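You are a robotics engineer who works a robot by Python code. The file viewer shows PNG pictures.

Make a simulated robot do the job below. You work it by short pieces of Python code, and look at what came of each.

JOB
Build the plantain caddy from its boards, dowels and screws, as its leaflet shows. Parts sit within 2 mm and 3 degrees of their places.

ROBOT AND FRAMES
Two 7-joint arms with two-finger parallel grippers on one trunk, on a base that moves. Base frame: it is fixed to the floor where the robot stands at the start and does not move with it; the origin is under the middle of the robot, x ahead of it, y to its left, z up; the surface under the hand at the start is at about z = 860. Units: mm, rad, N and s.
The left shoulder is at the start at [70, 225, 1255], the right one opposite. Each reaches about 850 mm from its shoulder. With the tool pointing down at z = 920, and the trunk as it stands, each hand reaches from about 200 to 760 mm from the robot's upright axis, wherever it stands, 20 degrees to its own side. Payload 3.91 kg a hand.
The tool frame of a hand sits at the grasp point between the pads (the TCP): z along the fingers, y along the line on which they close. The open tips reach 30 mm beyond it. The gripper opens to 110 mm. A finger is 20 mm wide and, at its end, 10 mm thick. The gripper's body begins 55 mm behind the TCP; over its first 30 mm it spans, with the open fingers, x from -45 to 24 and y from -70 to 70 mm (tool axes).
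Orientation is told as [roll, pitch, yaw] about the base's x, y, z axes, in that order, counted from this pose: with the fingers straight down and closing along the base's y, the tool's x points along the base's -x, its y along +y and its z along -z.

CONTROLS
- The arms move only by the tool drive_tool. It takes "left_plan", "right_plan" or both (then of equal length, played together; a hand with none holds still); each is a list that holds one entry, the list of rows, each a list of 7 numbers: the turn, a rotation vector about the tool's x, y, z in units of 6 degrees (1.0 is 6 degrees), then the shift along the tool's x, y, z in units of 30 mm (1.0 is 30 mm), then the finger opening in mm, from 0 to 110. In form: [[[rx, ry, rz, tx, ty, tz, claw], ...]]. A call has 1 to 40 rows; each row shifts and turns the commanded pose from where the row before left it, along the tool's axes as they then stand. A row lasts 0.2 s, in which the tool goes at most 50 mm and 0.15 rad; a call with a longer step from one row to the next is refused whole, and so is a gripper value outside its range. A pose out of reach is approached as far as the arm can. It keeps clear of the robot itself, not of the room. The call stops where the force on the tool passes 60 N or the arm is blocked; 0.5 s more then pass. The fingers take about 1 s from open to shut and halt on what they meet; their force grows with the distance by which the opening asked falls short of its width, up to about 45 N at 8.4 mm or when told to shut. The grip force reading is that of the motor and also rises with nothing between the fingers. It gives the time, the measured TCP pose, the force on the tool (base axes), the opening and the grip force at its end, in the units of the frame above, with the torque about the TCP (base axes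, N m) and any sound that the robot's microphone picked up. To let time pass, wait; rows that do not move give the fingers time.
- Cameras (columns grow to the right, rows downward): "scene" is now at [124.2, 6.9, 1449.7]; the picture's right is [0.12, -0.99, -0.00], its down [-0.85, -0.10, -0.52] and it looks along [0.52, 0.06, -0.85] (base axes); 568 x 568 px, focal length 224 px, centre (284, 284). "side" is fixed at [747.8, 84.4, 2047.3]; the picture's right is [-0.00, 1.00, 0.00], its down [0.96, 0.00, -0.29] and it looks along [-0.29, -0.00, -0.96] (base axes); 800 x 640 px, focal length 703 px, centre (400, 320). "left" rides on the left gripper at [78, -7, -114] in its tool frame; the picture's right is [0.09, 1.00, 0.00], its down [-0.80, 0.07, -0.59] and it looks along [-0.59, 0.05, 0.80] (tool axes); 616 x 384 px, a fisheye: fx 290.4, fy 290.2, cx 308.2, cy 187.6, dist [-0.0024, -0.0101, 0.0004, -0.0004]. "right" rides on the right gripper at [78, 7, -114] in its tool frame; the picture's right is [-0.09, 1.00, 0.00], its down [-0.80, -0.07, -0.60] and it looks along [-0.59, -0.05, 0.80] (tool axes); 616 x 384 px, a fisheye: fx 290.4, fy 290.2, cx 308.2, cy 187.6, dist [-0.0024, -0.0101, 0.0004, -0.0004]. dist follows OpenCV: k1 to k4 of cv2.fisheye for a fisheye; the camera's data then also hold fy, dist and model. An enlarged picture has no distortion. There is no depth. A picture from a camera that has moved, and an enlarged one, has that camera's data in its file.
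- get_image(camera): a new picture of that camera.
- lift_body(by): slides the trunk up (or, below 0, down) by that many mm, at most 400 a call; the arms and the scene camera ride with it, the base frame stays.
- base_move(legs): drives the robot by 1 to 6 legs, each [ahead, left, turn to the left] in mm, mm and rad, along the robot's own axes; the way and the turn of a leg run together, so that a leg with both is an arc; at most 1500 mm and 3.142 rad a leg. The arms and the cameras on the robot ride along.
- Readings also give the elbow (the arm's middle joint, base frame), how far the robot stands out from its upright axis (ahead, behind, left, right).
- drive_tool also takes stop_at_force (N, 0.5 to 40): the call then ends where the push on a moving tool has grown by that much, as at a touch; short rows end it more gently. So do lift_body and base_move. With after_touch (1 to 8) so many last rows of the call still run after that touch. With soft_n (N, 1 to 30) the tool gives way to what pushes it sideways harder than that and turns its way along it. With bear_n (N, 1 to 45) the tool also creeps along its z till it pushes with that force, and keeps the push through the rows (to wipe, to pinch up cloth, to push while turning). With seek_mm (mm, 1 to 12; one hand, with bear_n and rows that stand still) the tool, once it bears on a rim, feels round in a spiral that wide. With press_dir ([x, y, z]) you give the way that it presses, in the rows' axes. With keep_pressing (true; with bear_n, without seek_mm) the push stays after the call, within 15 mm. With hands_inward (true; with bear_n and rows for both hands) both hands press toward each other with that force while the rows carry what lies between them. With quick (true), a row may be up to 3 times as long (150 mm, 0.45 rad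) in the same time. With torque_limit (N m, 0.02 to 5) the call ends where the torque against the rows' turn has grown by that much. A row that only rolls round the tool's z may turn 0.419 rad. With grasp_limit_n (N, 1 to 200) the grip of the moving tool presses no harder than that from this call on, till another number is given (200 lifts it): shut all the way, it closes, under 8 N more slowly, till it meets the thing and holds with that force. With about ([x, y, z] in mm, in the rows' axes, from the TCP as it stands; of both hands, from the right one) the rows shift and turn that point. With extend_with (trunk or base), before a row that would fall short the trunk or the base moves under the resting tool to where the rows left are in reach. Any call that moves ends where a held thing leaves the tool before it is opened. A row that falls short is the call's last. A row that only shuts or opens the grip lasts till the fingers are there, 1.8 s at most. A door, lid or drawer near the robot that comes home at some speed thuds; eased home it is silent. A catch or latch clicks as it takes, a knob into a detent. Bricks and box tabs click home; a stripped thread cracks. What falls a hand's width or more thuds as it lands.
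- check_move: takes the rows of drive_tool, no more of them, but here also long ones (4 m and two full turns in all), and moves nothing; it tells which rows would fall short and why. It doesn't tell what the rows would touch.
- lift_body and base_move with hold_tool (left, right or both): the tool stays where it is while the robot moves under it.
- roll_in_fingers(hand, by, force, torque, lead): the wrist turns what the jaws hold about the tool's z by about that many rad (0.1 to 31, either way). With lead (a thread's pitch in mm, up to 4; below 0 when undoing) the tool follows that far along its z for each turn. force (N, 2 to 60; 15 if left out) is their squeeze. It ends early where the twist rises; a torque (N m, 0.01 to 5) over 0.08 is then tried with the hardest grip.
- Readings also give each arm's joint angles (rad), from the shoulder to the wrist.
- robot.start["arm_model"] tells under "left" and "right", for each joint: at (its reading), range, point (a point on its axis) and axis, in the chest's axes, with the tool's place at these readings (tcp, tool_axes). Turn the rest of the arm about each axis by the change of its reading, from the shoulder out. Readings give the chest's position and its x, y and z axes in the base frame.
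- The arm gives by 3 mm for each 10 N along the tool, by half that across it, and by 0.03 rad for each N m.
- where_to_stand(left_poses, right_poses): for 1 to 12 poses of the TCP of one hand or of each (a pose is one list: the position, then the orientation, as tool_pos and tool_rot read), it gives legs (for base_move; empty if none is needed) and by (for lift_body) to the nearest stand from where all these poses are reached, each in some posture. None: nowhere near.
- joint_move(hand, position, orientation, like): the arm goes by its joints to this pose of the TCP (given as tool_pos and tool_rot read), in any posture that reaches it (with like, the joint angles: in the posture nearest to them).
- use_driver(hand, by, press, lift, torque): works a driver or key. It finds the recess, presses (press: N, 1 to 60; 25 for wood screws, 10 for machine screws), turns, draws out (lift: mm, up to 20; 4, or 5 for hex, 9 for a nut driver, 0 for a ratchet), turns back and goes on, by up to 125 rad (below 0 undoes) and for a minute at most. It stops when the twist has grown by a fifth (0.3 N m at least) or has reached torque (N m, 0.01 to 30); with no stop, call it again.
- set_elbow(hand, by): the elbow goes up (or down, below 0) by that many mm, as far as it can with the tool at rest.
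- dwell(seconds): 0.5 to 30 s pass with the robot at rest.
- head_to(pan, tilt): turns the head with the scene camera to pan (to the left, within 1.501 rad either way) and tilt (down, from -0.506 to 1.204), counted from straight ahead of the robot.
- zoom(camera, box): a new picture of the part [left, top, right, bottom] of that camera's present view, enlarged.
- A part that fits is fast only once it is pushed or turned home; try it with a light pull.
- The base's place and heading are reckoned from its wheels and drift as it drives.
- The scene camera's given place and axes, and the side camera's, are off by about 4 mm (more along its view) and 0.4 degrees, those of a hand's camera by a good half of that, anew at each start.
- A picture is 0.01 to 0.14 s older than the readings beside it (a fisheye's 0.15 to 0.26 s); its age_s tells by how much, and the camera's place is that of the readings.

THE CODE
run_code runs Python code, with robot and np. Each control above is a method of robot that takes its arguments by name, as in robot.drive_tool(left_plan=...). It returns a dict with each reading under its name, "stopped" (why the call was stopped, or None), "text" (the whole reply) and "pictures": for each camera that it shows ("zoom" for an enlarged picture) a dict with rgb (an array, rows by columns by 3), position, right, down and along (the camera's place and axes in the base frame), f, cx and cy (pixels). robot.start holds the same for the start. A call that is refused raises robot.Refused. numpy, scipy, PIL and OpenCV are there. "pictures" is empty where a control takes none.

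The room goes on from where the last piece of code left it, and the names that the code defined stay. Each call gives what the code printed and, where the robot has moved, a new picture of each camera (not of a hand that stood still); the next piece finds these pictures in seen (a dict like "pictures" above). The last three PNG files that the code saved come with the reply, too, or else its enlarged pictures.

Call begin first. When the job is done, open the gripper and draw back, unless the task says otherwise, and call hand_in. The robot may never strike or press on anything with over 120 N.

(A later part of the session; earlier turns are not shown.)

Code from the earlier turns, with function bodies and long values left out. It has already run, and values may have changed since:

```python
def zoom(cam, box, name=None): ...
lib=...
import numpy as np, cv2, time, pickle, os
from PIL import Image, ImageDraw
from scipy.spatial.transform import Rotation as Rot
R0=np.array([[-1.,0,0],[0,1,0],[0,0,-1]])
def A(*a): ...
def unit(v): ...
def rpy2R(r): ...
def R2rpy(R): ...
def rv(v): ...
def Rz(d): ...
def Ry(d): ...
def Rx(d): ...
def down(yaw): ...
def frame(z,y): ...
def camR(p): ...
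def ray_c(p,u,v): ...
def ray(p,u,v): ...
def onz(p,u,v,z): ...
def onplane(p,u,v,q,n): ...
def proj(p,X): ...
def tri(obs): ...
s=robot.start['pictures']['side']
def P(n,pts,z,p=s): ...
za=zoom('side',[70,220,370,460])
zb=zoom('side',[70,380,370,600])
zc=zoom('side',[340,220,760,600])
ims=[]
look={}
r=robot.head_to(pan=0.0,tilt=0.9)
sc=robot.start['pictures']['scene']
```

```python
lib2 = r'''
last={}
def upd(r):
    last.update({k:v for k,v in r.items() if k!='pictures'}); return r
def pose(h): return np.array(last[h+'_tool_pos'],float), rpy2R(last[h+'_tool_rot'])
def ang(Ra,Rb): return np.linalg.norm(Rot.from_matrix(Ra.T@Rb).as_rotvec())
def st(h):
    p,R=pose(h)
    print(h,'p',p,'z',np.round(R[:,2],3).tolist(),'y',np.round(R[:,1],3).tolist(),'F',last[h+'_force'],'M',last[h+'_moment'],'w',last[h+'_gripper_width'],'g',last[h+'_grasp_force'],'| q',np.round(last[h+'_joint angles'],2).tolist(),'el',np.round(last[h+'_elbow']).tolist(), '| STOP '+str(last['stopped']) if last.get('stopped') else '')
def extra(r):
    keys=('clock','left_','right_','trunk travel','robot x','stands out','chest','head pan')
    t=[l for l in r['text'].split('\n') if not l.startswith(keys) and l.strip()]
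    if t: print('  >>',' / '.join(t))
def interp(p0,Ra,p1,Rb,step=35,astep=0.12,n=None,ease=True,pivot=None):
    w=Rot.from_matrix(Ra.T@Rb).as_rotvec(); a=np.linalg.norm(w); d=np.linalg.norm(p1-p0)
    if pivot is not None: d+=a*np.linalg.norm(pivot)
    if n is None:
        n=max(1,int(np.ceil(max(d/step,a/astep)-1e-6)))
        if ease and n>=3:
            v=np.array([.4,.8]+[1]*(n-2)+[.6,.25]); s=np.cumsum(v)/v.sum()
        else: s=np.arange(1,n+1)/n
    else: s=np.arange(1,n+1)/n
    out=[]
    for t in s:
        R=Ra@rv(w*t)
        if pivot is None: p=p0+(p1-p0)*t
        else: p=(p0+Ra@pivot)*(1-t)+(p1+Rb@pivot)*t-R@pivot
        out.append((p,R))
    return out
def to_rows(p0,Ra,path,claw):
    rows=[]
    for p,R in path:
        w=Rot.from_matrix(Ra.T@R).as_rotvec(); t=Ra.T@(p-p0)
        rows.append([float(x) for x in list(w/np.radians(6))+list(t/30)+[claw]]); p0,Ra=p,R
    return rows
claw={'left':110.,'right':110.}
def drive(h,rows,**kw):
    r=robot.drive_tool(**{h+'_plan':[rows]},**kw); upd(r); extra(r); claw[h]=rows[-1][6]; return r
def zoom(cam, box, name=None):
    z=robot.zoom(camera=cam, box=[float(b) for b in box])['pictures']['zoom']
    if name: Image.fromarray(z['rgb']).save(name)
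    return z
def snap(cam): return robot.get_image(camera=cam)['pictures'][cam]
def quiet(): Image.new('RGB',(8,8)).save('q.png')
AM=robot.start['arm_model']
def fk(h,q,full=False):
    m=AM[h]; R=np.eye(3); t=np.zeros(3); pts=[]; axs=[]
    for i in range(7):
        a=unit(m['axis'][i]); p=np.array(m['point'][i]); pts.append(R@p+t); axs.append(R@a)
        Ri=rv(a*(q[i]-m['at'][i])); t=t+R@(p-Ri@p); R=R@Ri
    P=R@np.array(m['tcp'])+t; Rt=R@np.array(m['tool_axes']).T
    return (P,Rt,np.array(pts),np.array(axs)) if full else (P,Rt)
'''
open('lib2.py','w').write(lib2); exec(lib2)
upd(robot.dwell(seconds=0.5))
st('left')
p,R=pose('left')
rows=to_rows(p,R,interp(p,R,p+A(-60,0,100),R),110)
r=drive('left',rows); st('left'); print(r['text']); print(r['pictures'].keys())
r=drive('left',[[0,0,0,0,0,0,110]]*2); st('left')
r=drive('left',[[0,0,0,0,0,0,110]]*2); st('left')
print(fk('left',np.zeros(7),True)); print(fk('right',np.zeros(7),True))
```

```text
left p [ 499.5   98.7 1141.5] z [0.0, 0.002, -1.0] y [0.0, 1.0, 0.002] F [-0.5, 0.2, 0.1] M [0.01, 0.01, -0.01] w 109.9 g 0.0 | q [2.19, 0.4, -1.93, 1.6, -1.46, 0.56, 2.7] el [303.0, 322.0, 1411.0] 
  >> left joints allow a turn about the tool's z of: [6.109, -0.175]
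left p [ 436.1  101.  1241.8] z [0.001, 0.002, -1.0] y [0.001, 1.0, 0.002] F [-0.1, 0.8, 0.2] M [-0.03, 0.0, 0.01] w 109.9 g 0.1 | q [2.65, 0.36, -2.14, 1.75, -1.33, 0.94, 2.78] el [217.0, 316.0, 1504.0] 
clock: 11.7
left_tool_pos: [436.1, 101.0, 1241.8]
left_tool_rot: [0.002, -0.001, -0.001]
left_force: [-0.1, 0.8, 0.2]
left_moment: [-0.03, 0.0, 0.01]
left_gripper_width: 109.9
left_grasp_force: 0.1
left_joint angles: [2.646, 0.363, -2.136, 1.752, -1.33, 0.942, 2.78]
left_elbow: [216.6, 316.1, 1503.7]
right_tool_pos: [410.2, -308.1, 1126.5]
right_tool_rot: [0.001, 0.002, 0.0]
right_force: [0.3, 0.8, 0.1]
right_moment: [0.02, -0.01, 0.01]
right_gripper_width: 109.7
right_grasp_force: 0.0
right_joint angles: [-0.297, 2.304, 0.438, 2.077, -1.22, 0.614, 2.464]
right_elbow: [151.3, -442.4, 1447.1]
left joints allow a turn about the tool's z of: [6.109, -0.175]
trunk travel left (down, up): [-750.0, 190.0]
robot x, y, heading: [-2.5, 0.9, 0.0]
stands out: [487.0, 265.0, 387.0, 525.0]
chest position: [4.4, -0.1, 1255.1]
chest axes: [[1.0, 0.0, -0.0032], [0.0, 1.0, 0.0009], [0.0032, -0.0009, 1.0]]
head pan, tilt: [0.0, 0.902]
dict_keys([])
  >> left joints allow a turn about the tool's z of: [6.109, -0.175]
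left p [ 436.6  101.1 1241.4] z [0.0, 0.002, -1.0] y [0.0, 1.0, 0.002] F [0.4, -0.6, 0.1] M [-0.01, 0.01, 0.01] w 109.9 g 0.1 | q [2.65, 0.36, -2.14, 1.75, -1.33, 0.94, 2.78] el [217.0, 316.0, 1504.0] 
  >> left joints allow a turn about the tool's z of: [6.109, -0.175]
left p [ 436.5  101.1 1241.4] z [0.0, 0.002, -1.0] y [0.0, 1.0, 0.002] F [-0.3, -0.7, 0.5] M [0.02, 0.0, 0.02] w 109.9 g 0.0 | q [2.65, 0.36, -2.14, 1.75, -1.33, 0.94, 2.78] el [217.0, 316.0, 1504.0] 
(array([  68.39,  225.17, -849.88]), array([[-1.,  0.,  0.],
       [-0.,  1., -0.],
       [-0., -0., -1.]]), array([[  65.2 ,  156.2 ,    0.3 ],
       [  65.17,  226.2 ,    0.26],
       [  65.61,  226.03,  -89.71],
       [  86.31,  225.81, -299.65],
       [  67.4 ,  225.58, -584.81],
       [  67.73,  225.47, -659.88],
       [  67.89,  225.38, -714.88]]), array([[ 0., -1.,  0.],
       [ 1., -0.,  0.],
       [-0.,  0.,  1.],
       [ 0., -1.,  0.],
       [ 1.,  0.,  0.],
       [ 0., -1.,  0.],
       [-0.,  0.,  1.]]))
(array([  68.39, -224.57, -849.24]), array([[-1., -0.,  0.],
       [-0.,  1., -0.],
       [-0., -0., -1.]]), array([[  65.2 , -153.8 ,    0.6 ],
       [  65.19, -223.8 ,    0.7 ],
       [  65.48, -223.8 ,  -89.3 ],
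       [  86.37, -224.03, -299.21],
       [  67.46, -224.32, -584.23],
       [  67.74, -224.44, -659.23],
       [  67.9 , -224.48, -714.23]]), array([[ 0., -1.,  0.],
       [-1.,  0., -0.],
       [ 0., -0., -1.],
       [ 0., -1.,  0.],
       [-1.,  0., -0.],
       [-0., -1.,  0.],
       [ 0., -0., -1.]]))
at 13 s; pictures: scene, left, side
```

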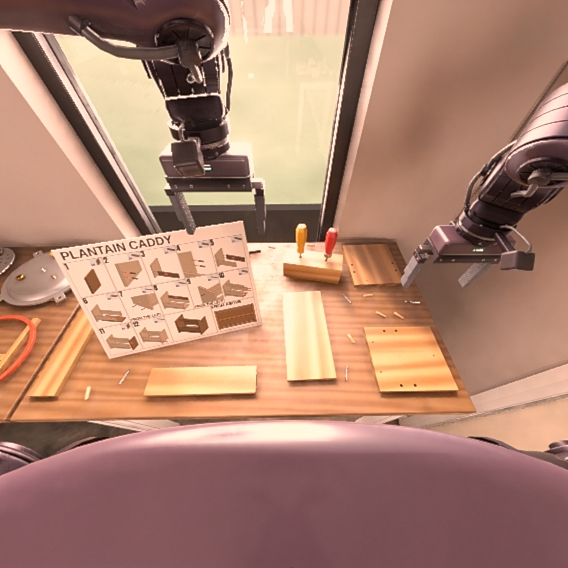

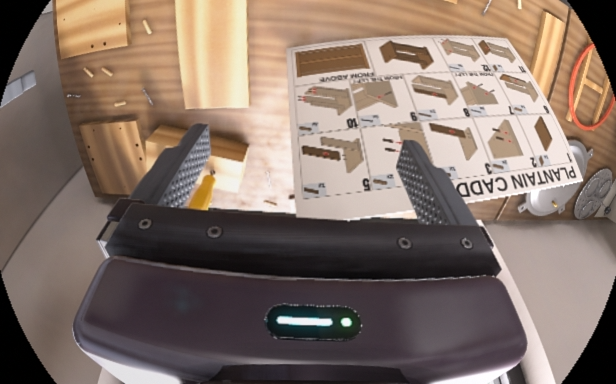

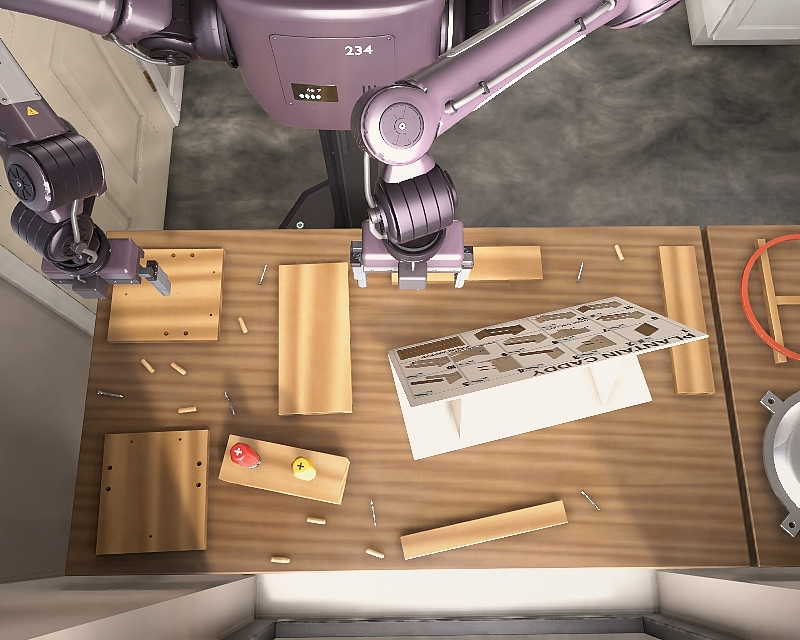

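```python
t0=time.time()
for d in [A(3,-2.4,0),A(0,30,0),A(0,30,0),A(0,0,-1),A(0,0,-1),A(-40,60,0),A(0.5,0,0),A(0.5,0,0)]:
    p,R=pose('left')
    r=robot.drive_tool(left_plan=[to_rows(p,R,interp(p,R,p+d,R),110)]); upd(r)
    p2,R2=pose('left'); print(d,p2,'err',p2-p-d,last['left_tool_rot'],last['clock'],last['chest position'])
print(time.time()-t0)
p,R=pose('left')
c=robot.check_move(left_plan=[to_rows(p,R,interp(p,R,p+A(-100,100,-250),R,n=2),110)]); print(c)
```

```text
[ 3.  -2.4  0. ] [ 439.4   98.7 1244. ] err [-0.1  0.   2.6] [0.002, 0.0, 0.0] 13.3 [4.7, -0.4, 1255.1]
[ 0. 30.  0.] [ 440.8  127.8 1243.8] err [ 1.4 -0.9 -0.2] [0.002, 0.0, 0.0] 14.1 [4.5, -0.1, 1255.1]
[ 0. 30.  0.] [ 439.8  157.8 1241.9] err [-1.   0.  -1.9] [0.002, 0.0, 0.0] 14.9 [4.5, -0.0, 1254.7]
[ 0.  0. -1.] [ 441.4  157.3 1241.7] err [ 1.6 -0.5  0.8] [0.002, 0.0, 0.0] 15.6 [4.6, -0.0, 1254.7]
[ 0.  0. -1.] [ 441.1  158.6 1242.1] err [-0.3  1.3  1.4] [0.002, 0.0, 0.0] 16.1 [4.5, 0.2, 1254.7]
[-40.  60.   0.] [ 399.2  218.3 1240.3] err [-1.9 -0.3 -1.8] [0.002, 0.0, 0.0] 17.7 [3.7, -0.2, 1255.4]
[0.5 0.  0. ] [ 400.2  218.4 1239.8] err [ 0.5  0.1 -0.5] [0.002, 0.0, 0.0] 18.1 [3.6, -0.2, 1255.4]
[0.5 0.  0. ] [ 400.5  218.8 1239.4] err [-0.2  0.4 -0.4] [0.002, 0.0, 0.0] 18.6 [3.6, -0.2, 1255.4]
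6.807709217071533
{'stopped': None, 'text': 'left hand would fall short: row 2 (row 2: joint 3, 5 at its end (1 is at the shoulder); short by 47.0 mm and 0.0 rad; another posture of the arm reaches the last pose; with extend_with the robot looks for a place from which the rows are in reach)', 'left hand would fall short': 'row 2 (row 2: joint 3, 5 at its end (1 is at the shoulder); short by 47.0 mm and 0.0 rad; another posture of the arm reaches the last pose; with extend_with the robot looks for a place from which the rows are in reach)', 'pictures': {}}
at 19 s; pictures: scene, left, side
```

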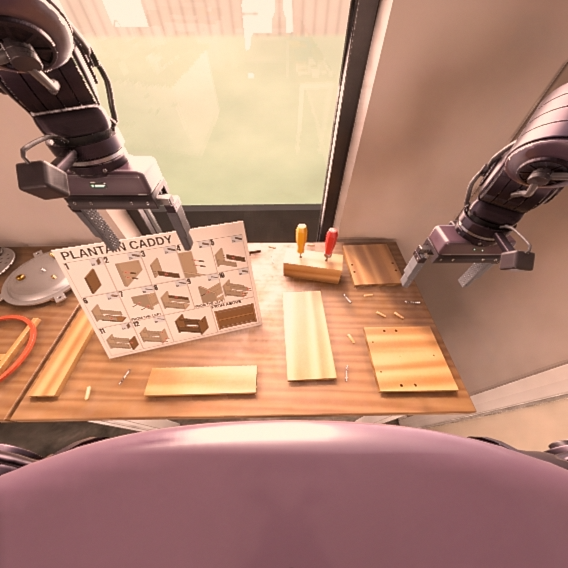

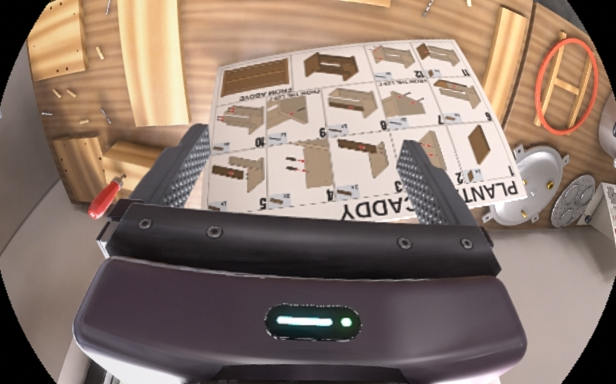

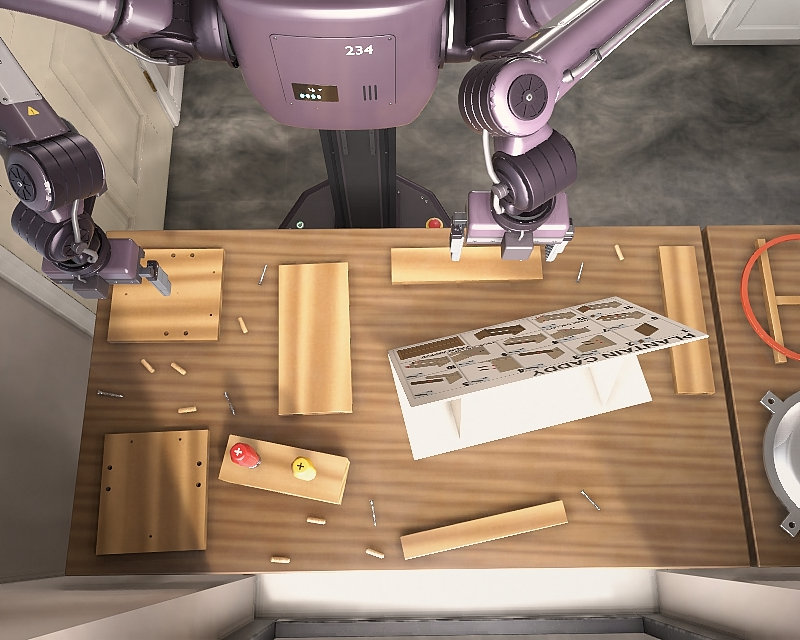

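```python
lib3 = r'''
def fkfast(h,q):
    m=_AMf[h]; R=np.eye(3); t=np.zeros(3); pts=np.zeros((7,3)); axs=np.zeros((7,3))
    for i in range(7):
        a=m['a'][i]; p=m['p'][i]; pts[i]=R@p+t; axs[i]=R@a; d=q[i]-m['at'][i]; K=m['K'][i]
        Ri=np.eye(3)+np.sin(d)*K+(1-np.cos(d))*m['K2'][i]; t=t+R@(p-Ri@p); R=R@Ri
    return R@m['tcp']+t,R@m['Rt'],pts,axs
_AMf={}
for _h in ('left','right'):
    _m=AM[_h]; _a=[unit(a) for a in _m['axis']]
    _K=[np.array([[0,-a[2],a[1]],[a[2],0,-a[0]],[-a[1],a[0],0]]) for a in _a]
    _u,_s,_vt=np.linalg.svd(np.array(_m['tool_axes']).T)
    _AMf[_h]=dict(a=_a,p=np.array(_m['point']),at=np.array(_m['at']),K=_K,K2=[k@k for k in _K],tcp=np.array(_m['tcp']),Rt=_u@_vt,lo=np.array(_m['range'])[:,0],hi=np.array(_m['range'])[:,1])
def chest():
    return np.array(last['chest position'],float), np.array(last['chest axes'],float).T
def logR(R): return cv2.Rodrigues(R)[0].ravel()
def ik(h,p,R,q0,C=None,it=60,mg=0.02):
    c,Rc=C if C is not None else chest()
    p=Rc.T@(p-c); R=Rc.T@R; q=np.array(q0,float); m=_AMf[h]; lo=m['lo']+mg; hi=m['hi']-mg
    q=np.clip(q,lo,hi)
    for k in range(it):
        P,Rt,pts,axs=fkfast(h,q); e=np.r_[(p-P)/300,logR(R@Rt.T)]
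        if np.linalg.norm(e)<1e-3: return q,True
        J=np.vstack([np.cross(axs,P-pts).T/300,axs.T])
        for _ in range(2):
            dq=J.T@np.linalg.solve(J@J.T+0.002*np.eye(6),e)
            bad=((q<=lo+1e-6)&(dq<0))|((q>=hi-1e-6)&(dq>0))
            if not bad.any(): break
            J[:,bad]=0
        s=np.abs(dq).max()
        q=np.clip(q+dq*min(1,0.5/max(s,1e-9)),lo,hi)
    return q,False
def margin(h,q): 
    m=_AMf[h]; return np.minimum(q-m['lo'],m['hi']-q)
def armpts(h,q,C=None):
    c,Rc=C if C is not None else chest()
    P,Rt,pts,axs=fkfast(h,q); return pts@Rc.T+c, Rc@P+c, Rc@Rt
def armsph(h,q,C=None):
    pts,P,R=armpts(h,q,C); S=[]
    for a,b,r0,r1,n in [(1,3,65,62,5),(3,4,65,50,6),(4,5,52,50,2),(5,6,50,45,2)]:
        for t in np.linspace(0,1,n): S.append(np.r_[pts[a]*(1-t)+pts[b]*t,r0*(1-t)+r1*t])
    for x,y,z,r in [(0,45,-85,32),(0,-45,-85,32),(0,0,-90,35),(75,0,-115,28),(-42,0,-85,20)]:
        S.append(np.r_[P+R@A(x,y,z),r])
    return np.array(S)
def boxd(X,c,R,hs):
    d=np.abs((X-c)@R)-hs; return np.linalg.norm(np.maximum(d,0),axis=1)+np.minimum(d.max(1),0)
_lu=unit(A(488,504,1124)-A(585,96,1124)); _lv=unit(A(536,300,1124)-A(394,264,866)); _lv=unit(_lv-_lu*(_lv@_lu))
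OBST={'table':(A(505,600,820),np.eye(3),A(297,1050,41)),
 'wallR':(A(0,-760,1000),np.eye(3),A(2000,105,2000)),
 'wallF':(A(930,0,1000),np.eye(3),A(105,2000,2000)),
 'leaf':((A(536,300,1124)+A(394,264,866))/2,np.array([_lu,_lv,np.cross(_lu,_lv)]).T,A(212,150,4)),
 'leafb':(A(510,295,900),Rz(13.4),A(85,200,40)),
 'drivers':(A(652,-110,950),Rz(-11),A(20,70,95))}
def clear(h,q,C=None,skip=()):
    S=armsph(h,q,C); best=(1e9,'')
    for k,(c,R,hs) in OBST.items():
        if k in skip: continue
        d=(boxd(S[:,:3],c,R,hs)-S[:,3]); i=d.argmin()
        if d[i]<best[0]: best=(round(float(d[i])),k+str(i))
    return best
def selfclear(h,q,C=None):
    c,Rc=C if C is not None else chest()
    S=armsph(h,q,C)[4:]
    d1=boxd(S[:,:3],c+Rc@A(55,0,-45),Rc,A(135,150,130))-S[:,3]
    d2=boxd(S[:,:3],c+Rc@A(-60,0,-500),Rc,A(90,80,500))-S[:,3]
    return round(float(min(d1.min(),d2.min())))
def iks(h,p,R,C=None,n=40,seed=0):
    rng=np.random.default_rng(seed); m=_AMf[h]; out=[]
    for k in range(n):
        q,ok=ik(h,p,R,m['lo']+(m['hi']-m['lo'])*rng.uniform(.1,.9,7),C)
        if ok and all(np.abs(q-o).max()>0.2 for o in out): out.append(q)
    return out
def showiks(h,p,R,C=None,n=40,top=6):
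    L=iks(h,p,R,C,n); L.sort(key=lambda q:-min(margin(h,q).min(),selfclear(h,q,C)/100,clear(h,q,C)[0]/60))
    for q in L[:top]: print('  q',np.round(q,2).tolist(),'mg %.2f'%margin(h,q).min(),'el',np.round(armpts(h,q,C)[0][3]).tolist(),clear(h,q,C),selfclear(h,q,C))
    if not L: print('  none')
    return L
def CH(x=0,y=0,z=1255,yaw=0): return A(x+5,y,z),Rz(yaw)
def tilt(yaw,t):
    # hand with closing axis horizontal; yaw 0 = closing along base y; t>0: fingers lean toward tool -x side (forward at yaw 0)
    return Rz(yaw)@Ry(-t)@R0
'''
open('lib3.py','w').write(lib3); exec(lib3)
for h in ('left','right'):
    print(armpts(h,np.array(last[h+'_joint angles']))[1],pose(h)[0],clear(h,np.array(last[h+'_joint angles'])))
print(tilt(0,90))
t0=time.time()
for z in (1255,1400):
    print('trunk',z)
    for nm,p,R in [('down',A(400,-250,900),down(0)),('down90',A(400,-250,900),down(90)),('t45',A(400,-250,900),tilt(0,45)),('t-45',A(400,-250,900),tilt(0,-45)),('horiz +y',A(330,-200,1000),tilt(90,90))]:
        print(nm); _=showiks('right',p,R,CH(z=z),top=3)
print(time.time()-t0); quiet()
```

```text
[ 396.18  219.98 1243.55] [ 400.5  218.8 1239.4] (210, 'leaf19')
[ 405.52 -305.   1129.36] [ 410.3 -307.6 1126.5] (149, 'wallR5')
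[[-0.  0.  1.]
 [ 0.  1.  0.]
 [-1.  0. -0.]]
trunk 1255
down
  q [1.75, 0.98, -2.12, 2.01, -1.17, -0.07, 2.55] mg 0.30 el [249.0, -464.0, 1278.0] (92, 'table16') 148
  q [1.94, 0.9, -2.38, 2.03, -1.02, -0.0, 2.61] mg 0.19 el [260.0, -449.0, 1315.0] (92, 'table16') 148
  q [-0.98, 2.48, 0.42, 2.06, -0.72, 0.1, 2.73] mg 0.09 el [280.0, -402.0, 1376.0] (92, 'table16') 148
down90
  q [1.4, 1.05, -1.69, 1.98, -1.36, -0.18, 0.92] mg 0.11 el [234.0, -474.0, 1226.0] (92, 'table15') 178
  q [2.03, 0.83, -2.51, 2.04, -0.92, 0.04, 1.08] mg 0.06 el [267.0, -436.0, 1337.0] (92, 'table15') 170
  q [-1.11, 2.32, 0.64, 2.04, -0.92, 0.04, 1.08] mg 0.04 el [267.0, -436.0, 1337.0] (92, 'table15') 170
t45
  q [-0.63, -0.07, 0.17, 2.35, -0.27, -0.92, 0.12] mg 0.17 el [-88.0, -206.0, 1001.0] (39, 'table18') 33
  q [-0.66, 0.29, 0.08, 2.35, -0.19, -0.9, 0.42] mg 0.16 el [-88.0, -310.0, 1015.0] (39, 'table18') 81
  q [-0.66, 0.55, 0.01, 2.35, -0.12, -0.89, 0.64] mg 0.16 el [-70.0, -380.0, 1041.0] (39, 'table18') 81
t-45
  q [1.67, -0.25, 2.43, 1.23, 1.44, 0.97, -2.22] mg 0.03 el [364.0, -162.0, 1271.0] (49, 'table19') 104
  q [1.69, 0.32, -2.51, 1.22, -1.45, 0.97, 2.11] mg 0.02 el [358.0, -307.0, 1276.0] (38, 'drivers11') 162
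horiz +y
  q [-0.46, 1.35, -0.11, 1.96, -0.51, 1.11, 0.53] mg 0.56 el [58.0, -516.0, 1186.0] (36, 'table18') 149
  q [0.65, 1.54, -1.43, 1.97, -0.01, 1.14, 0.79] mg 0.54 el [90.0, -523.0, 1234.0] (36, 'table18') 149
  q [1.3, 1.53, -2.1, 1.97, 0.05, 1.14, 0.82] mg 0.46 el [95.0, -523.0, 1239.0] (36, 'table18') 149
trunk 1400
down
  q [1.08, 0.91, -1.74, 1.67, -1.03, -0.34, 2.26] mg 0.43 el [246.0, -448.0, 1305.0] (92, 'table15') 189
  q [-0.1, 0.04, -0.12, 1.69, 0.87, -1.61, -0.75] mg 0.40 el [62.0, -233.0, 1100.0] (92, 'table16') 85
  q [-0.17, -0.01, 0.07, 1.76, 0.05, -1.59, -0.12] mg 0.39 el [41.0, -222.0, 1101.0] (92, 'table16') 77
down90
  q [1.12, 0.9, -1.79, 1.67, -1.02, -0.32, 0.71] mg 0.45 el [250.0, -447.0, 1310.0] (92, 'table15') 189
  q [-0.17, -0.01, 0.06, 1.76, 0.06, -1.59, -1.69] mg 0.39 el [41.0, -222.0, 1101.0] (92, 'table15') 77
  q [-0.16, -0.02, 0.12, 1.76, -0.16, -1.59, -1.53] mg 0.38 el [42.0, -219.0, 1101.0] (92, 'table15') 74
t45
  q [0.66, 1.1, -1.88, 1.89, 0.56, -0.75, 1.32] mg 0.62 el [160.0, -482.0, 1276.0] (39, 'table18') 168
  q [0.3, 1.1, -1.45, 1.89, 0.51, -0.7, 1.17] mg 0.62 el [118.0, -482.0, 1255.0] (39, 'table18') 167
  q [-0.41, 0.79, -0.54, 1.91, 0.3, -0.59, 0.73] mg 0.61 el [1.0, -430.0, 1193.0] (39, 'table18') 159
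t-45
  none
horiz +y
  q [0.46, 1.17, -1.38, 1.53, -0.21, 1.22, 0.44] mg 0.79 el [133.0, -493.0, 1282.0] (36, 'table18') 244
  q [0.73, 1.17, -1.84, 1.52, 0.3, 1.22, 0.78] mg 0.73 el [158.0, -492.0, 1297.0] (36, 'table18') 244
  q [0.17, 1.03, -0.83, 1.43, -0.95, 1.13, -0.06] mg 0.52 el [112.0, -474.0, 1240.0] (36, 'table18') 244
11.360915422439575
at 19 s; pictures: q.png
```

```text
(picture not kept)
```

```python
lib4 = r'''
def Q(h): return np.array(last[h+'_joint angles'],float)
def jpath(h,q0,q1,skip=(),n=20):
    cl=(1e9,''); sc=1e9; zmin=1e9; dev=0
    Ps=[]
    for t in np.linspace(0,1,n):
        q=q0+(q1-q0)*t; cl=min(cl,clear(h,q,skip=skip)); sc=min(sc,selfclear(h,q)); Ps.append(armpts(h,q)[1])
    Ps=np.array(Ps); return dict(cl=cl,sc=sc,lo=Ps.min(0).round().tolist(),hi=Ps.max(0).round().tolist())
CMD={}
def jm(h,p,R,like,go=True,mincl=25):
    q,ok=ik(h,np.array(p,float),R,like); j=jpath(h,Q(h),q)
    print('jm',ok,np.round(q,2).tolist(),j)
    if not go: return q
    assert ok and j['cl'][0]>mincl
    r=robot.joint_move(hand=h,position=[float(x) for x in p],orientation=[float(x) for x in R2rpy(R)],like=[float(x) for x in q]); upd(r); extra(r); st(h)
    return r
def extra(r):
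    keys=('clock','left_','right_','trunk travel','robot x','stands out','chest','head pan','left joints allow','right joints allow')
    t=[l for l in r['text'].split('\n') if not l.startswith(keys) and l.strip()]
    if t: print('  >>',' / '.join(t))
'''
open('lib4.py','w').write(lib4); exec(lib4)
r=upd(robot.lift_body(by=140)); extra(r); st('left'); st('right'); print(last['chest position'])
q=jm('right',A(420,-300,1150),down(0),[1.1,0.9,-1.7,1.9,-1.0,-0.1,2.2],go=False)
_=showiks('right',A(420,-300,1100),down(0))
_=showiks('left',A(330,230,1150),down(0))
```

```text
left p [ 402.1  219.4 1380.1] z [0.0, 0.002, -1.0] y [0.0, 1.0, 0.002] F [-0.1, 0.0, 0.5] M [0.01, 0.01, 0.0] w 109.9 g 0.2 | q [2.84, 0.66, -2.33, 1.96, -1.44, 0.9, 2.55] el [157.0, 395.0, 1627.0] 
right p [ 410.7 -306.  1267.5] z [-0.002, 0.001, -1.0] y [0.0, 1.0, 0.001] F [0.0, 0.0, 0.1] M [0.0, 0.02, -0.01] w 109.7 g 0.0 | q [-0.3, 2.31, 0.44, 2.08, -1.22, 0.62, 2.47] el [146.0, -441.0, 1587.0] 
[4.7, -0.8, 1393.4]
jm True [2.0, 1.13, -2.02, 2.0, -1.45, 0.14, 2.41] {'cl': (65, 'wallR5'), 'sc': 162, 'lo': [370.0, -412.0, 1141.0], 'hi': [420.0, -286.0, 1272.0]}
  q [-0.82, 2.25, 0.49, 2.02, -0.98, 0.21, 2.52] mg 0.31 el [226.0, -452.0, 1515.0] (138, 'wallR5') 184
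  q [1.91, 1.11, -2.08, 1.98, -1.32, 0.05, 2.4] mg 0.14 el [213.0, -486.0, 1434.0] (104, 'wallR5') 184
  q [2.18, 1.01, -2.44, 2.0, -1.14, 0.15, 2.46] mg 0.13 el [219.0, -471.0, 1479.0] (119, 'wallR5') 184
  q [-1.03, 2.1, 0.8, 1.99, -1.19, 0.12, 2.44] mg 0.12 el [218.0, -476.0, 1466.0] (114, 'wallR5') 184
  q [-0.69, 2.49, 0.22, 2.05, -0.68, 0.31, 2.64] mg 0.08 el [238.0, -404.0, 1567.0] (186, 'wallR5') 175
  q [1.66, 1.15, -1.78, 1.96, -1.44, -0.01, 2.37] mg 0.03 el [210.0, -490.0, 1403.0] (100, 'wallR5') 184
  q [-0.87, 2.1, 0.88, 2.4, -1.29, 0.18, 2.84] mg 0.11 el [204.0, 477.0, 1489.0] (184, 'leaf19') 73
  q [2.39, 0.98, -2.41, 2.41, -1.19, 0.2, 2.85] mg 0.10 el [201.0, 468.0, 1514.0] (184, 'leaf19') 73
  q [2.12, 1.09, -2.09, 2.4, -1.38, 0.15, 2.83] mg 0.09 el [206.0, 484.0, 1465.0] (184, 'leaf19') 73
  q [-0.55, 2.33, 0.48, 2.43, -0.95, 0.26, 2.9] mg 0.09 el [196.0, 436.0, 1567.0] (184, 'leaf19') 73
  q [-1.13, 2.03, 1.17, 2.39, -1.44, 0.13, 2.82] mg 0.02 el [207.0, 487.0, 1450.0] (184, 'leaf19') 73
at 21 s; pictures: scene, right, left, side
```

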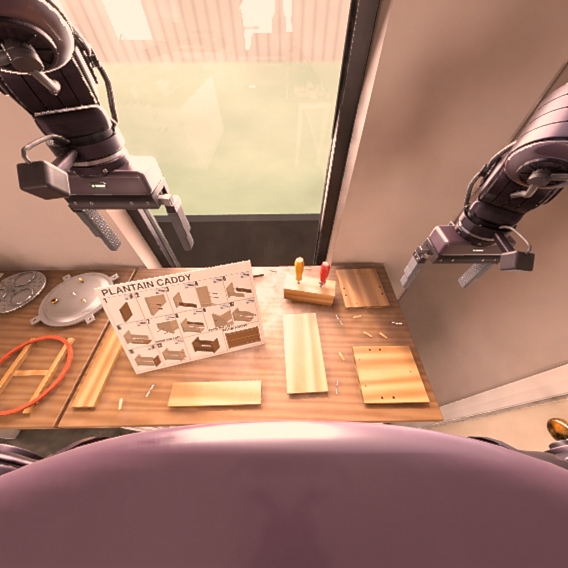

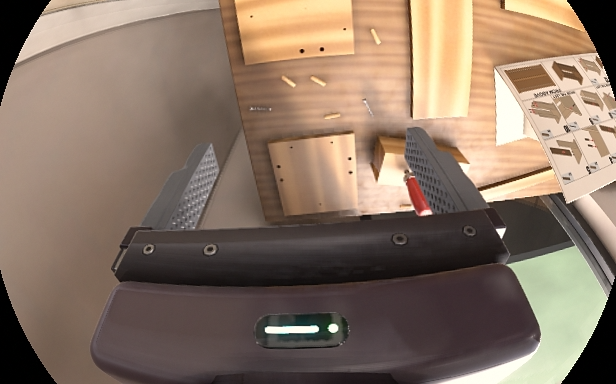

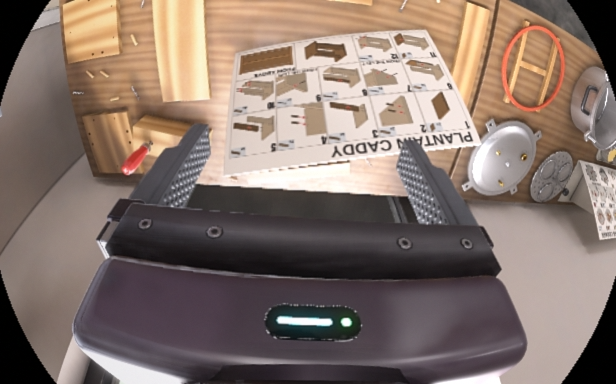

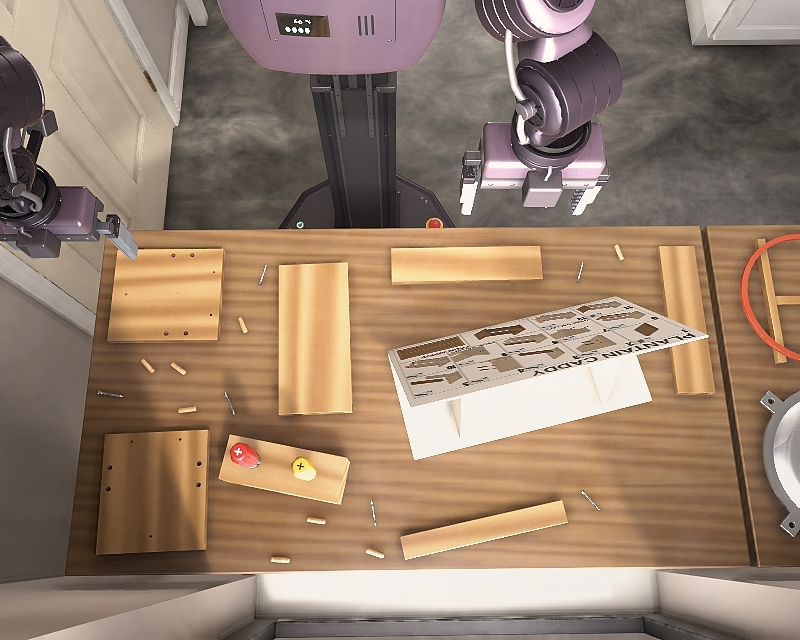

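```python
L=showiks('right',A(400,-290,1020),down(0))
r=jm('right',A(400,-290,1020),down(0),[1.4,1.0,-1.8,1.9,-1.2,-0.2,2.3])
```

```text
q [1.74, 1.07, -2.17, 1.96, -1.12, -0.09, 2.41] mg 0.34 el [227.0, -480.0, 1409.0] (110, 'wallR5') 180
  q [1.94, 0.98, -2.44, 1.98, -0.98, -0.02, 2.47] mg 0.12 el [241.0, -466.0, 1444.0] (124, 'wallR5') 180
  q [1.08, 1.13, -1.35, 1.91, -1.42, -0.27, 2.31] mg 0.05 el [199.0, -488.0, 1330.0] (102, 'wallR5') 180
  q [-0.09, 0.15, 0.03, 2.03, 0.41, -1.97, -0.4] mg 0.03 el [64.0, -272.0, 1097.0] (199, 'drivers19') 84
  q [-0.01, -0.2, 0.39, 2.02, -0.47, -1.98, 0.04] mg 0.03 el [85.0, -173.0, 1098.0] (199, 'drivers19') 41
  q [-1.13, 2.21, 0.6, 1.99, -0.91, 0.01, 2.5] mg 0.02 el [248.0, -458.0, 1459.0] (132, 'wallR5') 180
jm True [1.44, 1.13, -1.79, 1.94, -1.27, -0.17, 2.36] {'cl': (65, 'wallR5'), 'sc': 162, 'lo': [374.0, -425.0, 1020.0], 'hi': [406.0, -290.0, 1267.0]}
right p [ 399.  -289.8 1020.9] z [0.002, 0.001, -1.0] y [0.002, 1.0, 0.001] F [0.4, 0.1, -0.3] M [0.01, -0.02, 0.01] w 109.7 g 0.0 | q [1.42, 1.15, -1.75, 1.96, -1.29, -0.18, 2.37] el [210.0, -491.0, 1365.0]
at 26 s; pictures: scene, right, side
```

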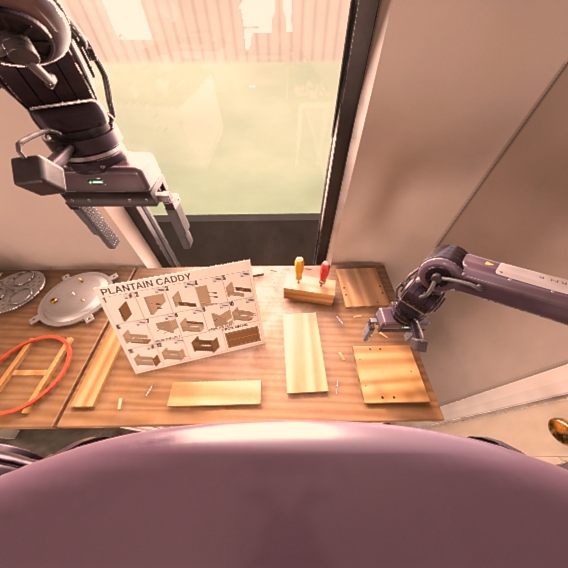

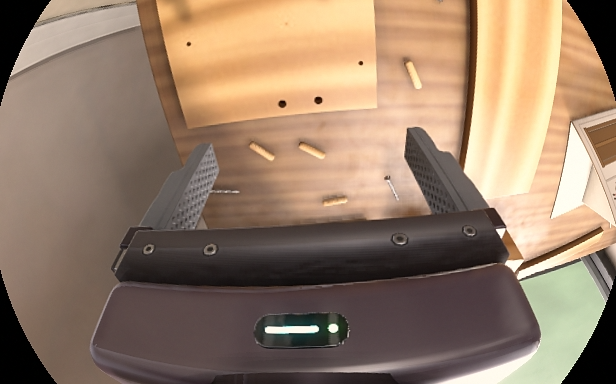

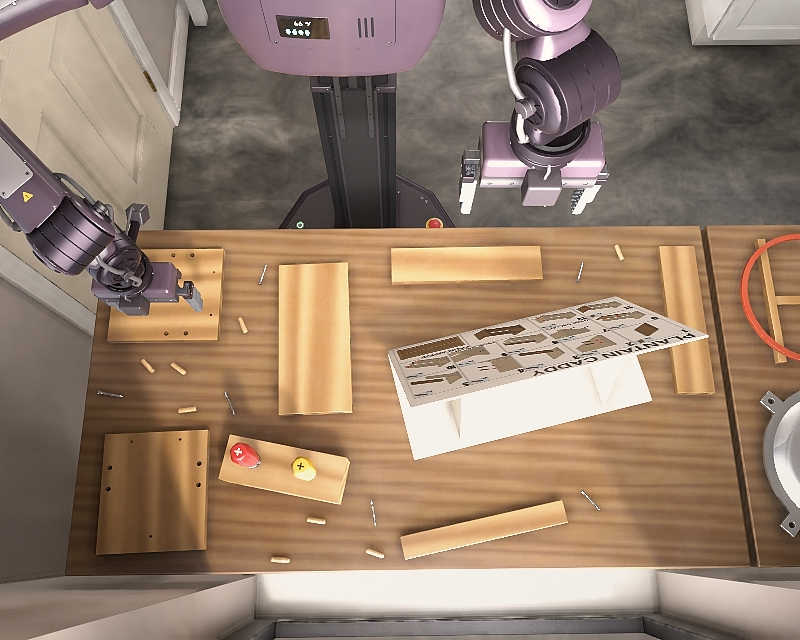

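```python
lib5 = r'''
def track(h,path,skip=()):
    q=Q(h); cl=(1e9,''); sc=1e9; mg=9; allok=True
    for p,R in path:
        q,ok=ik(h,p,R,q,it=25); allok&=ok
        cl=min(cl,clear(h,q,skip=skip)); sc=min(sc,selfclear(h,q)); mg=min(mg,margin(h,q).min())
    return dict(ok=bool(allok),cl=cl,sc=sc,mg=round(float(mg),2))
def go(h,p=None,R=None,w=None,step=35,astep=0.12,n=None,pivot=None,check=True,mincl=5,skip=(),pr=True,ease=True,hold=0,**kw):
    p0,Ra=pose(h)
    p=p0 if p is None else np.array(p,float); R=Ra if R is None else R
    w=claw[h] if w is None else w
    path=interp(p0,Ra,p,R,step,astep,n,ease,pivot); rows=to_rows(p0,Ra,path,w)+[[0,0,0,0,0,0,w]]*hold
    if check:
        t=track(h,path,skip)
        if t['cl'][0]<mincl: raise RuntimeError('clearance '+str(t))
        c=robot.check_move(**{h+'_plan':[rows[:40]]})['text']
        if 'fall short' in c and 'would fall short' in c: raise RuntimeError(c+str(t))
    for i in range(0,len(rows),40):
        r=drive(h,rows[i:i+40],**kw)
        if r['stopped']: break
    if pr: st(h)
    return r
def rel(h,d,**kw):
    kw.setdefault('check',False); return go(h,pose(h)[0]+np.array(d,float),None,**kw)
def settle(h,p,R=None,tol=0.5,k=4,pr=True):
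    for i in range(k):
        p0,Ra=pose(h)
        if np.linalg.norm(p-p0)<tol and (R is None or ang(Ra,R)<0.004): break
        go(h,p,R,check=False,pr=False,hold=1)
    if pr: st(h)
def grip(h,w,**kw):
    r=drive(h,[[0,0,0,0,0,0,w]],**kw); return r
MOUNT={}
for _h in ('left','right'):
    _s=robot.start; _p=np.array(_s[_h+'_tool_pos']); _R=rpy2R(_s[_h+'_tool_rot']); _c=_s['pictures'][_h]
    MOUNT[_h]=(_R.T@(_c['position']-_p),_R.T@camR(_c))
CAL={}
def campic(cam):
    if cam in MOUNT:
        p,R=pose(cam); c=dict(robot.start['pictures'][cam]); M=R@MOUNT[cam][1]
        c.update(position=p+R@MOUNT[cam][0],right=M[:,0],down=M[:,1],along=M[:,2]); c.pop('rgb'); return c
    if cam=='side': 
        c=dict(robot.start['pictures']['side']); c.update(SIDE) ; return c
    return snap(cam)
SIDE={}
def fix(z,cam):
    z=dict(z); z['cam']=cam
    if cam in MOUNT: z['tool']=pose(cam)
    z['raw']=(np.array(z['position']),camR(z))
    return applycal(z)
def applycal(z,x=None):
    cam=z['cam']; x=CAL.get(cam) if x is None else x
    if x is None: return z
    z=dict(z); R=z['tool'][1] if 'tool' in z else np.eye(3)
    M=R@rv(x[3:6])@R.T@z['raw'][1]
    z.update(position=z['raw'][0]+R@x[:3],right=M[:,0],down=M[:,1],along=M[:,2]); return z
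def look(cam,X,half_mm=40,name=None,minpx=None):
    c=campic(cam); X=np.array(X,float); u,v=proj(c,X); d=np.linalg.norm(X-c['position'])
    W,H={'left':(616,384),'right':(616,384),'side':(800,640),'scene':(568,568)}[cam]
    hp=max(c['f']*half_mm/d,minpx or 12)
    if not(0<u<W and 0<v<H): return None
    hp=min(hp,H/2-1); hu=min(hp,max(8,min(u,W-u))); hv=min(hp,max(8,min(v,H-v))); 
    box=[max(0,u-hp),max(0,v-hp),min(W,u+hp),min(H,v+hp)]
    z=fix(zoom(cam,box),cam)
    if name: Image.fromarray(z['rgb']).save(name)
    return z
'''
open('lib5.py','w').write(lib5); exec(lib5)
print(MOUNT)
z=look('right',A(400,-300,876),70,'a.png'); print({k:v for k,v in z.items() if k!='rgb'})
print(proj(z,A(415.54,-288.08,876)),proj(z,A(416,-321.85,876)),proj(z,A(382,-247.6,876)))
r=grip('right',20); st('right')
p,R=pose('right'); z2=look('right',p+R@A(0,0,15),35,'b.png')
z3=look('scene',p+R@A(0,0,0),70,'c.png')
```

```text
{'left': (array([  77.89,   -7.17, -113.79]), array([[ 0.09, -0.8 , -0.59],
       [ 1.  ,  0.07,  0.05],
       [ 0.  , -0.59,  0.81]])), 'right': (array([  79.83,    7.19, -114.55]), array([[-0.09, -0.8 , -0.59],
       [ 1.  , -0.07, -0.05],
       [-0.  , -0.6 ,  0.8 ]]))}
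{'position': array([ 321.9, -282.5, 1134.1]), 'right': array([0.09, 1.  , 0.  ]), 'down': array([ 0.8 , -0.07,  0.59]), 'along': array([ 0.59, -0.05, -0.8 ]), 'f': 990.4, 'cx': 357.1, 'cy': 691.8, 'age_s': 0.173, 'cam': 'right', 'tool': (array([ 399. , -289.8, 1020.9]), array([[-1.,  0.,  0.],
       [ 0.,  1.,  0.],
       [-0.,  0., -1.]])), 'raw': (array([ 321.9, -282.5, 1134.1]), array([[ 0.09,  0.8 ,  0.59],
       [ 1.  , -0.07, -0.05],
       [ 0.  ,  0.59, -0.8 ]]))}
[366.19 398.91] [240.77 411.99] [519.83 249.55]
right p [ 400.6 -290.5 1020.6] z [-0.003, 0.002, -1.0] y [0.002, 1.0, 0.002] F [0.3, 0.3, -1.0] M [-0.01, 0.02, 0.03] w 20.6 g 0.1 | q [1.42, 1.15, -1.75, 1.96, -1.29, -0.18, 2.37] el [212.0, -492.0, 1369.0]
at 27 s; pictures: scene, right, side, a.png, b.png, c.png
```

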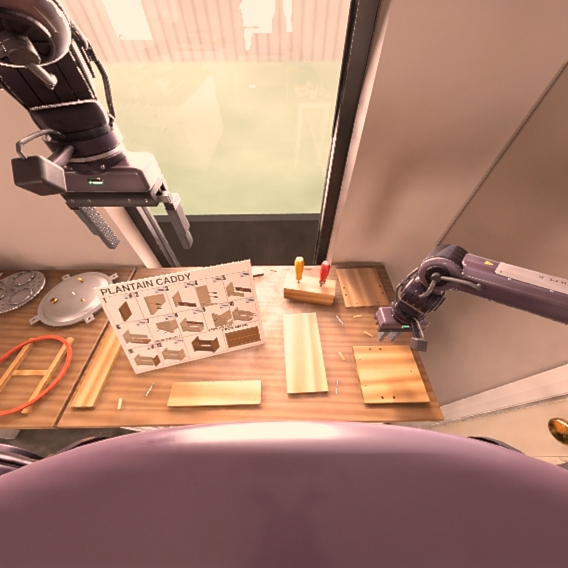

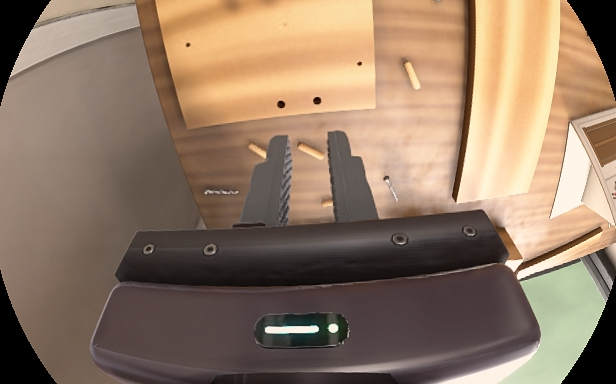

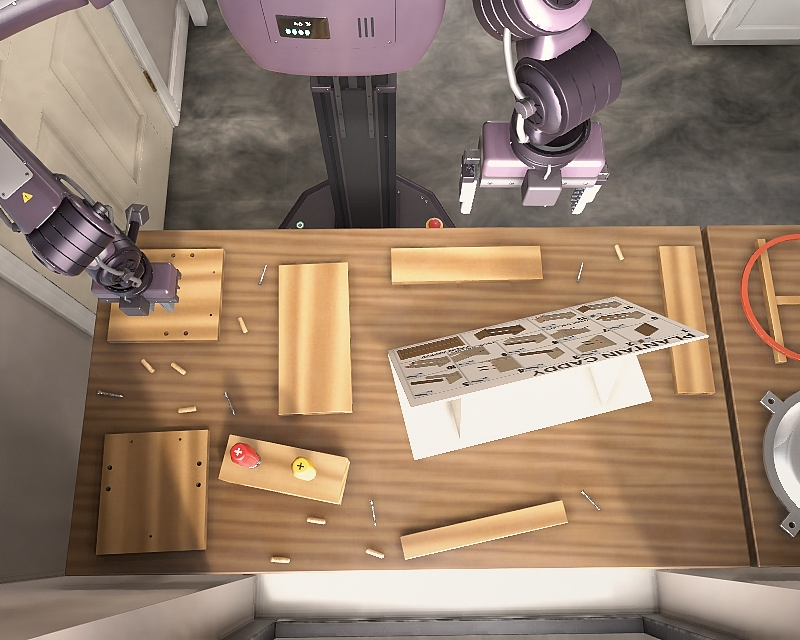

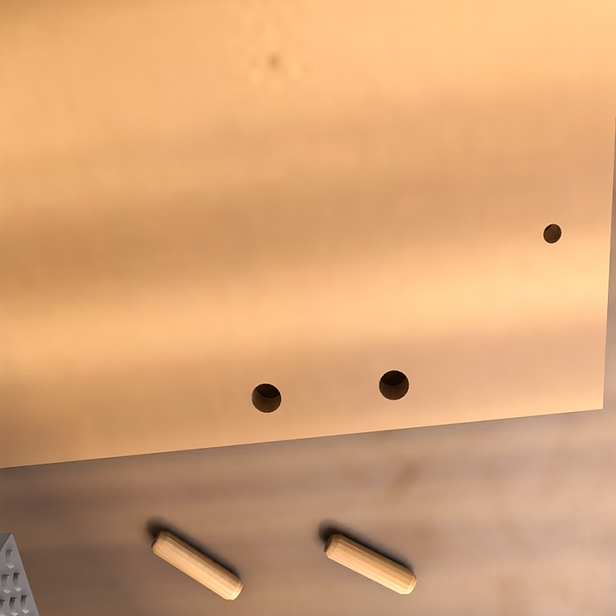

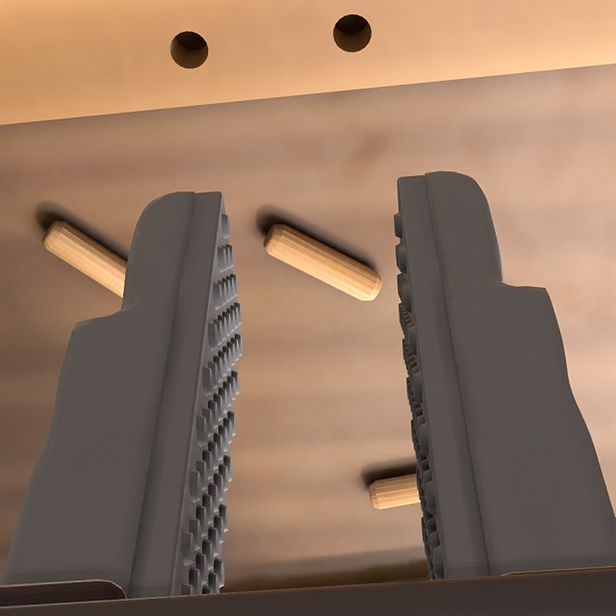

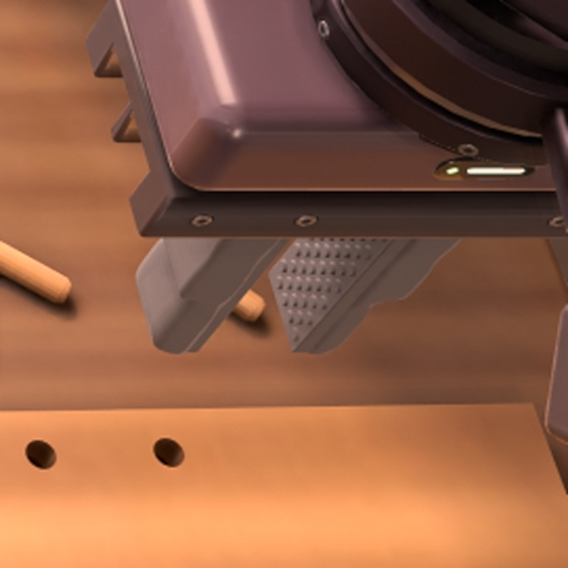

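```python
lib6 = r'''
from scipy import ndimage as ndi
from scipy.optimize import least_squares
def blobs(z,rmin=3,rmax=45,thr=0.6):
    g=z['rgb'][...,0].astype(np.float32)*0.6+z['rgb'][...,1].astype(np.float32)*0.4
    k=int(rmax*2+1)|1
    bg=cv2.morphologyEx(cv2.GaussianBlur(g,(0,0),1.5),cv2.MORPH_CLOSE,cv2.getStructuringElement(cv2.MORPH_RECT,(k,k)))
    m=(g<thr*bg); lab,n=ndi.label(m); out=[]
    for i,sl in enumerate(ndi.find_objects(lab)):
        b=ndi.binary_fill_holes(lab[sl]==i+1); a=b.sum()
        if a<np.pi*rmin**2 or a>np.pi*rmax**2: continue
        if sl[0].start==0 or sl[1].start==0 or sl[0].stop==g.shape[0] or sl[1].stop==g.shape[1]: continue
        yy,xx=np.nonzero(b); ev=np.linalg.eigvalsh(np.cov(xx,yy)); fill=a/(4*np.pi*np.sqrt(max(ev[0]*ev[1],1e-9)))
        if fill<0.95 or ev[0]/ev[1]<0.12: continue
        out.append((xx.mean()+sl[1].start+0.5,yy.mean()+sl[0].start+0.5,2*np.sqrt(ev[1]),2*np.sqrt(ev[0])))
    return np.array(out).reshape(-1,4)
def holes_on(z,zz,**k):
    B=blobs(z,**k); out=[]
    for u,v,a,b in B:
        X=onz(z,u,v,zz); d=(X-z['position'])@z['along']; out.append(np.r_[X,2*a*d/z['f'],u,v])
    return np.array(out).reshape(-1,6)
'''
open('lib6.py','w').write(lib6); exec(lib6)
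print(holes_on(z,876))
HA=np.array([[270.23,-324.15],[269.73,-290.21],[302.25,-248.53],[382.,-247.62],[415.54,-288.08],[416.01,-321.85],[344.5,-399.85]])
HA=np.c_[HA+A(-2,7),np.full(7,876.)]
DATA={'right':[],'left':[],'side':[],'scene':[]}
def collect(cam,H,half=22):
    n=0
    for i,X in enumerate(H):
        c=campic(cam); 
        if (X-c['position'])@c['along']<30: continue
        u,v=proj(c,X)
        if cam in MOUNT and (not(40<u<576 and 12<v<205)): continue
        zz=look(cam,X,half,minpx=40)
        if zz is None: continue
        hs=holes_on(zz,X[2],rmax=70)
        if len(hs)==0: continue
        d=np.linalg.norm(hs[:,:2]-X[:2],axis=1); j=d.argmin()
        if d[j]<12:
            zz.pop('rgb'); DATA[cam].append((i,zz,hs[j,4],hs[j,5],hs[j,3],last['clock'])); n+=1
    return n
grip('right',110)
t0=time.time()
for p,R in [(A(350,-300,1020),down(0)),(A(340,-300,960),down(0)),(A(380,-320,960),down(30)),(A(350,-310,990),down(60)),(A(340,-300,990),down(90)),(A(330,-300,990),tilt(90,-20))]:
    go('right',p,R,hold=1); robot.dwell(seconds=0.5); upd(robot.dwell(seconds=0.5))
    n=collect('right',HA); zz=DATA['right'][-1][1]; print(n,zz['tool'][1].T@(zz['raw'][0]-zz['tool'][0]),time.time()-t0)
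quiet()
```

```text
[[ 379.12 -239.79  876.      4.78  552.36  233.68]
 [ 412.54 -280.45  876.      7.98  394.02  385.19]
 [ 412.9  -314.45  876.      7.99  266.47  398.18]]
right p [ 350.3 -299.3 1021.2] z [0.001, -0.004, -1.0] y [-0.005, 1.0, -0.004] F [-0.2, -0.6, 0.6] M [0.04, 0.03, -0.02] w 110.1 g 0.0 | q [1.38, 1.29, -1.75, 2.13, -1.28, -0.24, 2.37] el [168.0, -508.0, 1368.0] 
5 [  78.33    5.54 -114.36] 15.360690832138062
right p [ 338.7 -300.6  958.9] z [-0.009, -0.003, -1.0] y [0.006, 1.0, -0.003] F [0.8, 1.3, 0.0] M [-0.01, 0.03, -0.02] w 110.1 g 0.0 | q [1.24, 1.24, -1.81, 2.02, -1.11, -0.33, 2.3] el [179.0, -505.0, 1350.0] 
7 [  77.96    6.9  -112.62] 34.72731351852417
right p [ 380.8 -318.7  960.9] z [-0.001, 0.003, -1.0] y [-0.501, 0.865, 0.003] F [0.3, -0.4, -0.8] M [0.02, 0.01, 0.0] w 110.1 g 0.0 | q [1.25, 1.19, -1.8, 1.87, -1.1, -0.26, 1.68] el [190.0, -494.0, 1355.0] 
5 [  79.08    6.08 -113.99] 49.70177364349365
right p [ 350.  -310.7  989.5] z [0.005, 0.002, -1.0] y [-0.867, 0.498, -0.003] F [-0.4, -0.7, 0.1] M [-0.01, 0.0, 0.0] w 110.1 g 0.1 | q [1.3, 1.28, -1.79, 2.05, -1.16, -0.29, 1.23] el [167.0, -509.0, 1365.0] 
7 [  78.38    7.97 -114.84] 70.64305830001831
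right p [ 338.4 -300.2  992.1] z [-0.004, -0.001, -1.0] y [-1.0, -0.004, 0.004] F [-0.1, 0.0, -0.2] M [-0.03, 0.0, 0.01] w 110.1 g 0.1 | q [1.38, 1.27, -1.89, 2.09, -1.16, -0.3, 0.77] el [174.0, -505.0, 1371.0] 
6 [  77.03    6.33 -112.15] 89.04736685752869
right p [ 330.8 -299.4  988. ] z [0.005, -0.343, -0.939] y [-1.0, 0.002, -0.007] F [-0.3, -1.1, -1.0] M [-0.03, 0.01, -0.02] w 110.1 g 0.1 | q [1.47, 0.94, -2.05, 2.09, -1.43, -0.48, 1.22] el [261.0, -457.0, 1365.0] 
5 [  78.18    7.12 -113.89] 103.6574375629425
at 43 s; pictures: scene, right, side, q.png
```

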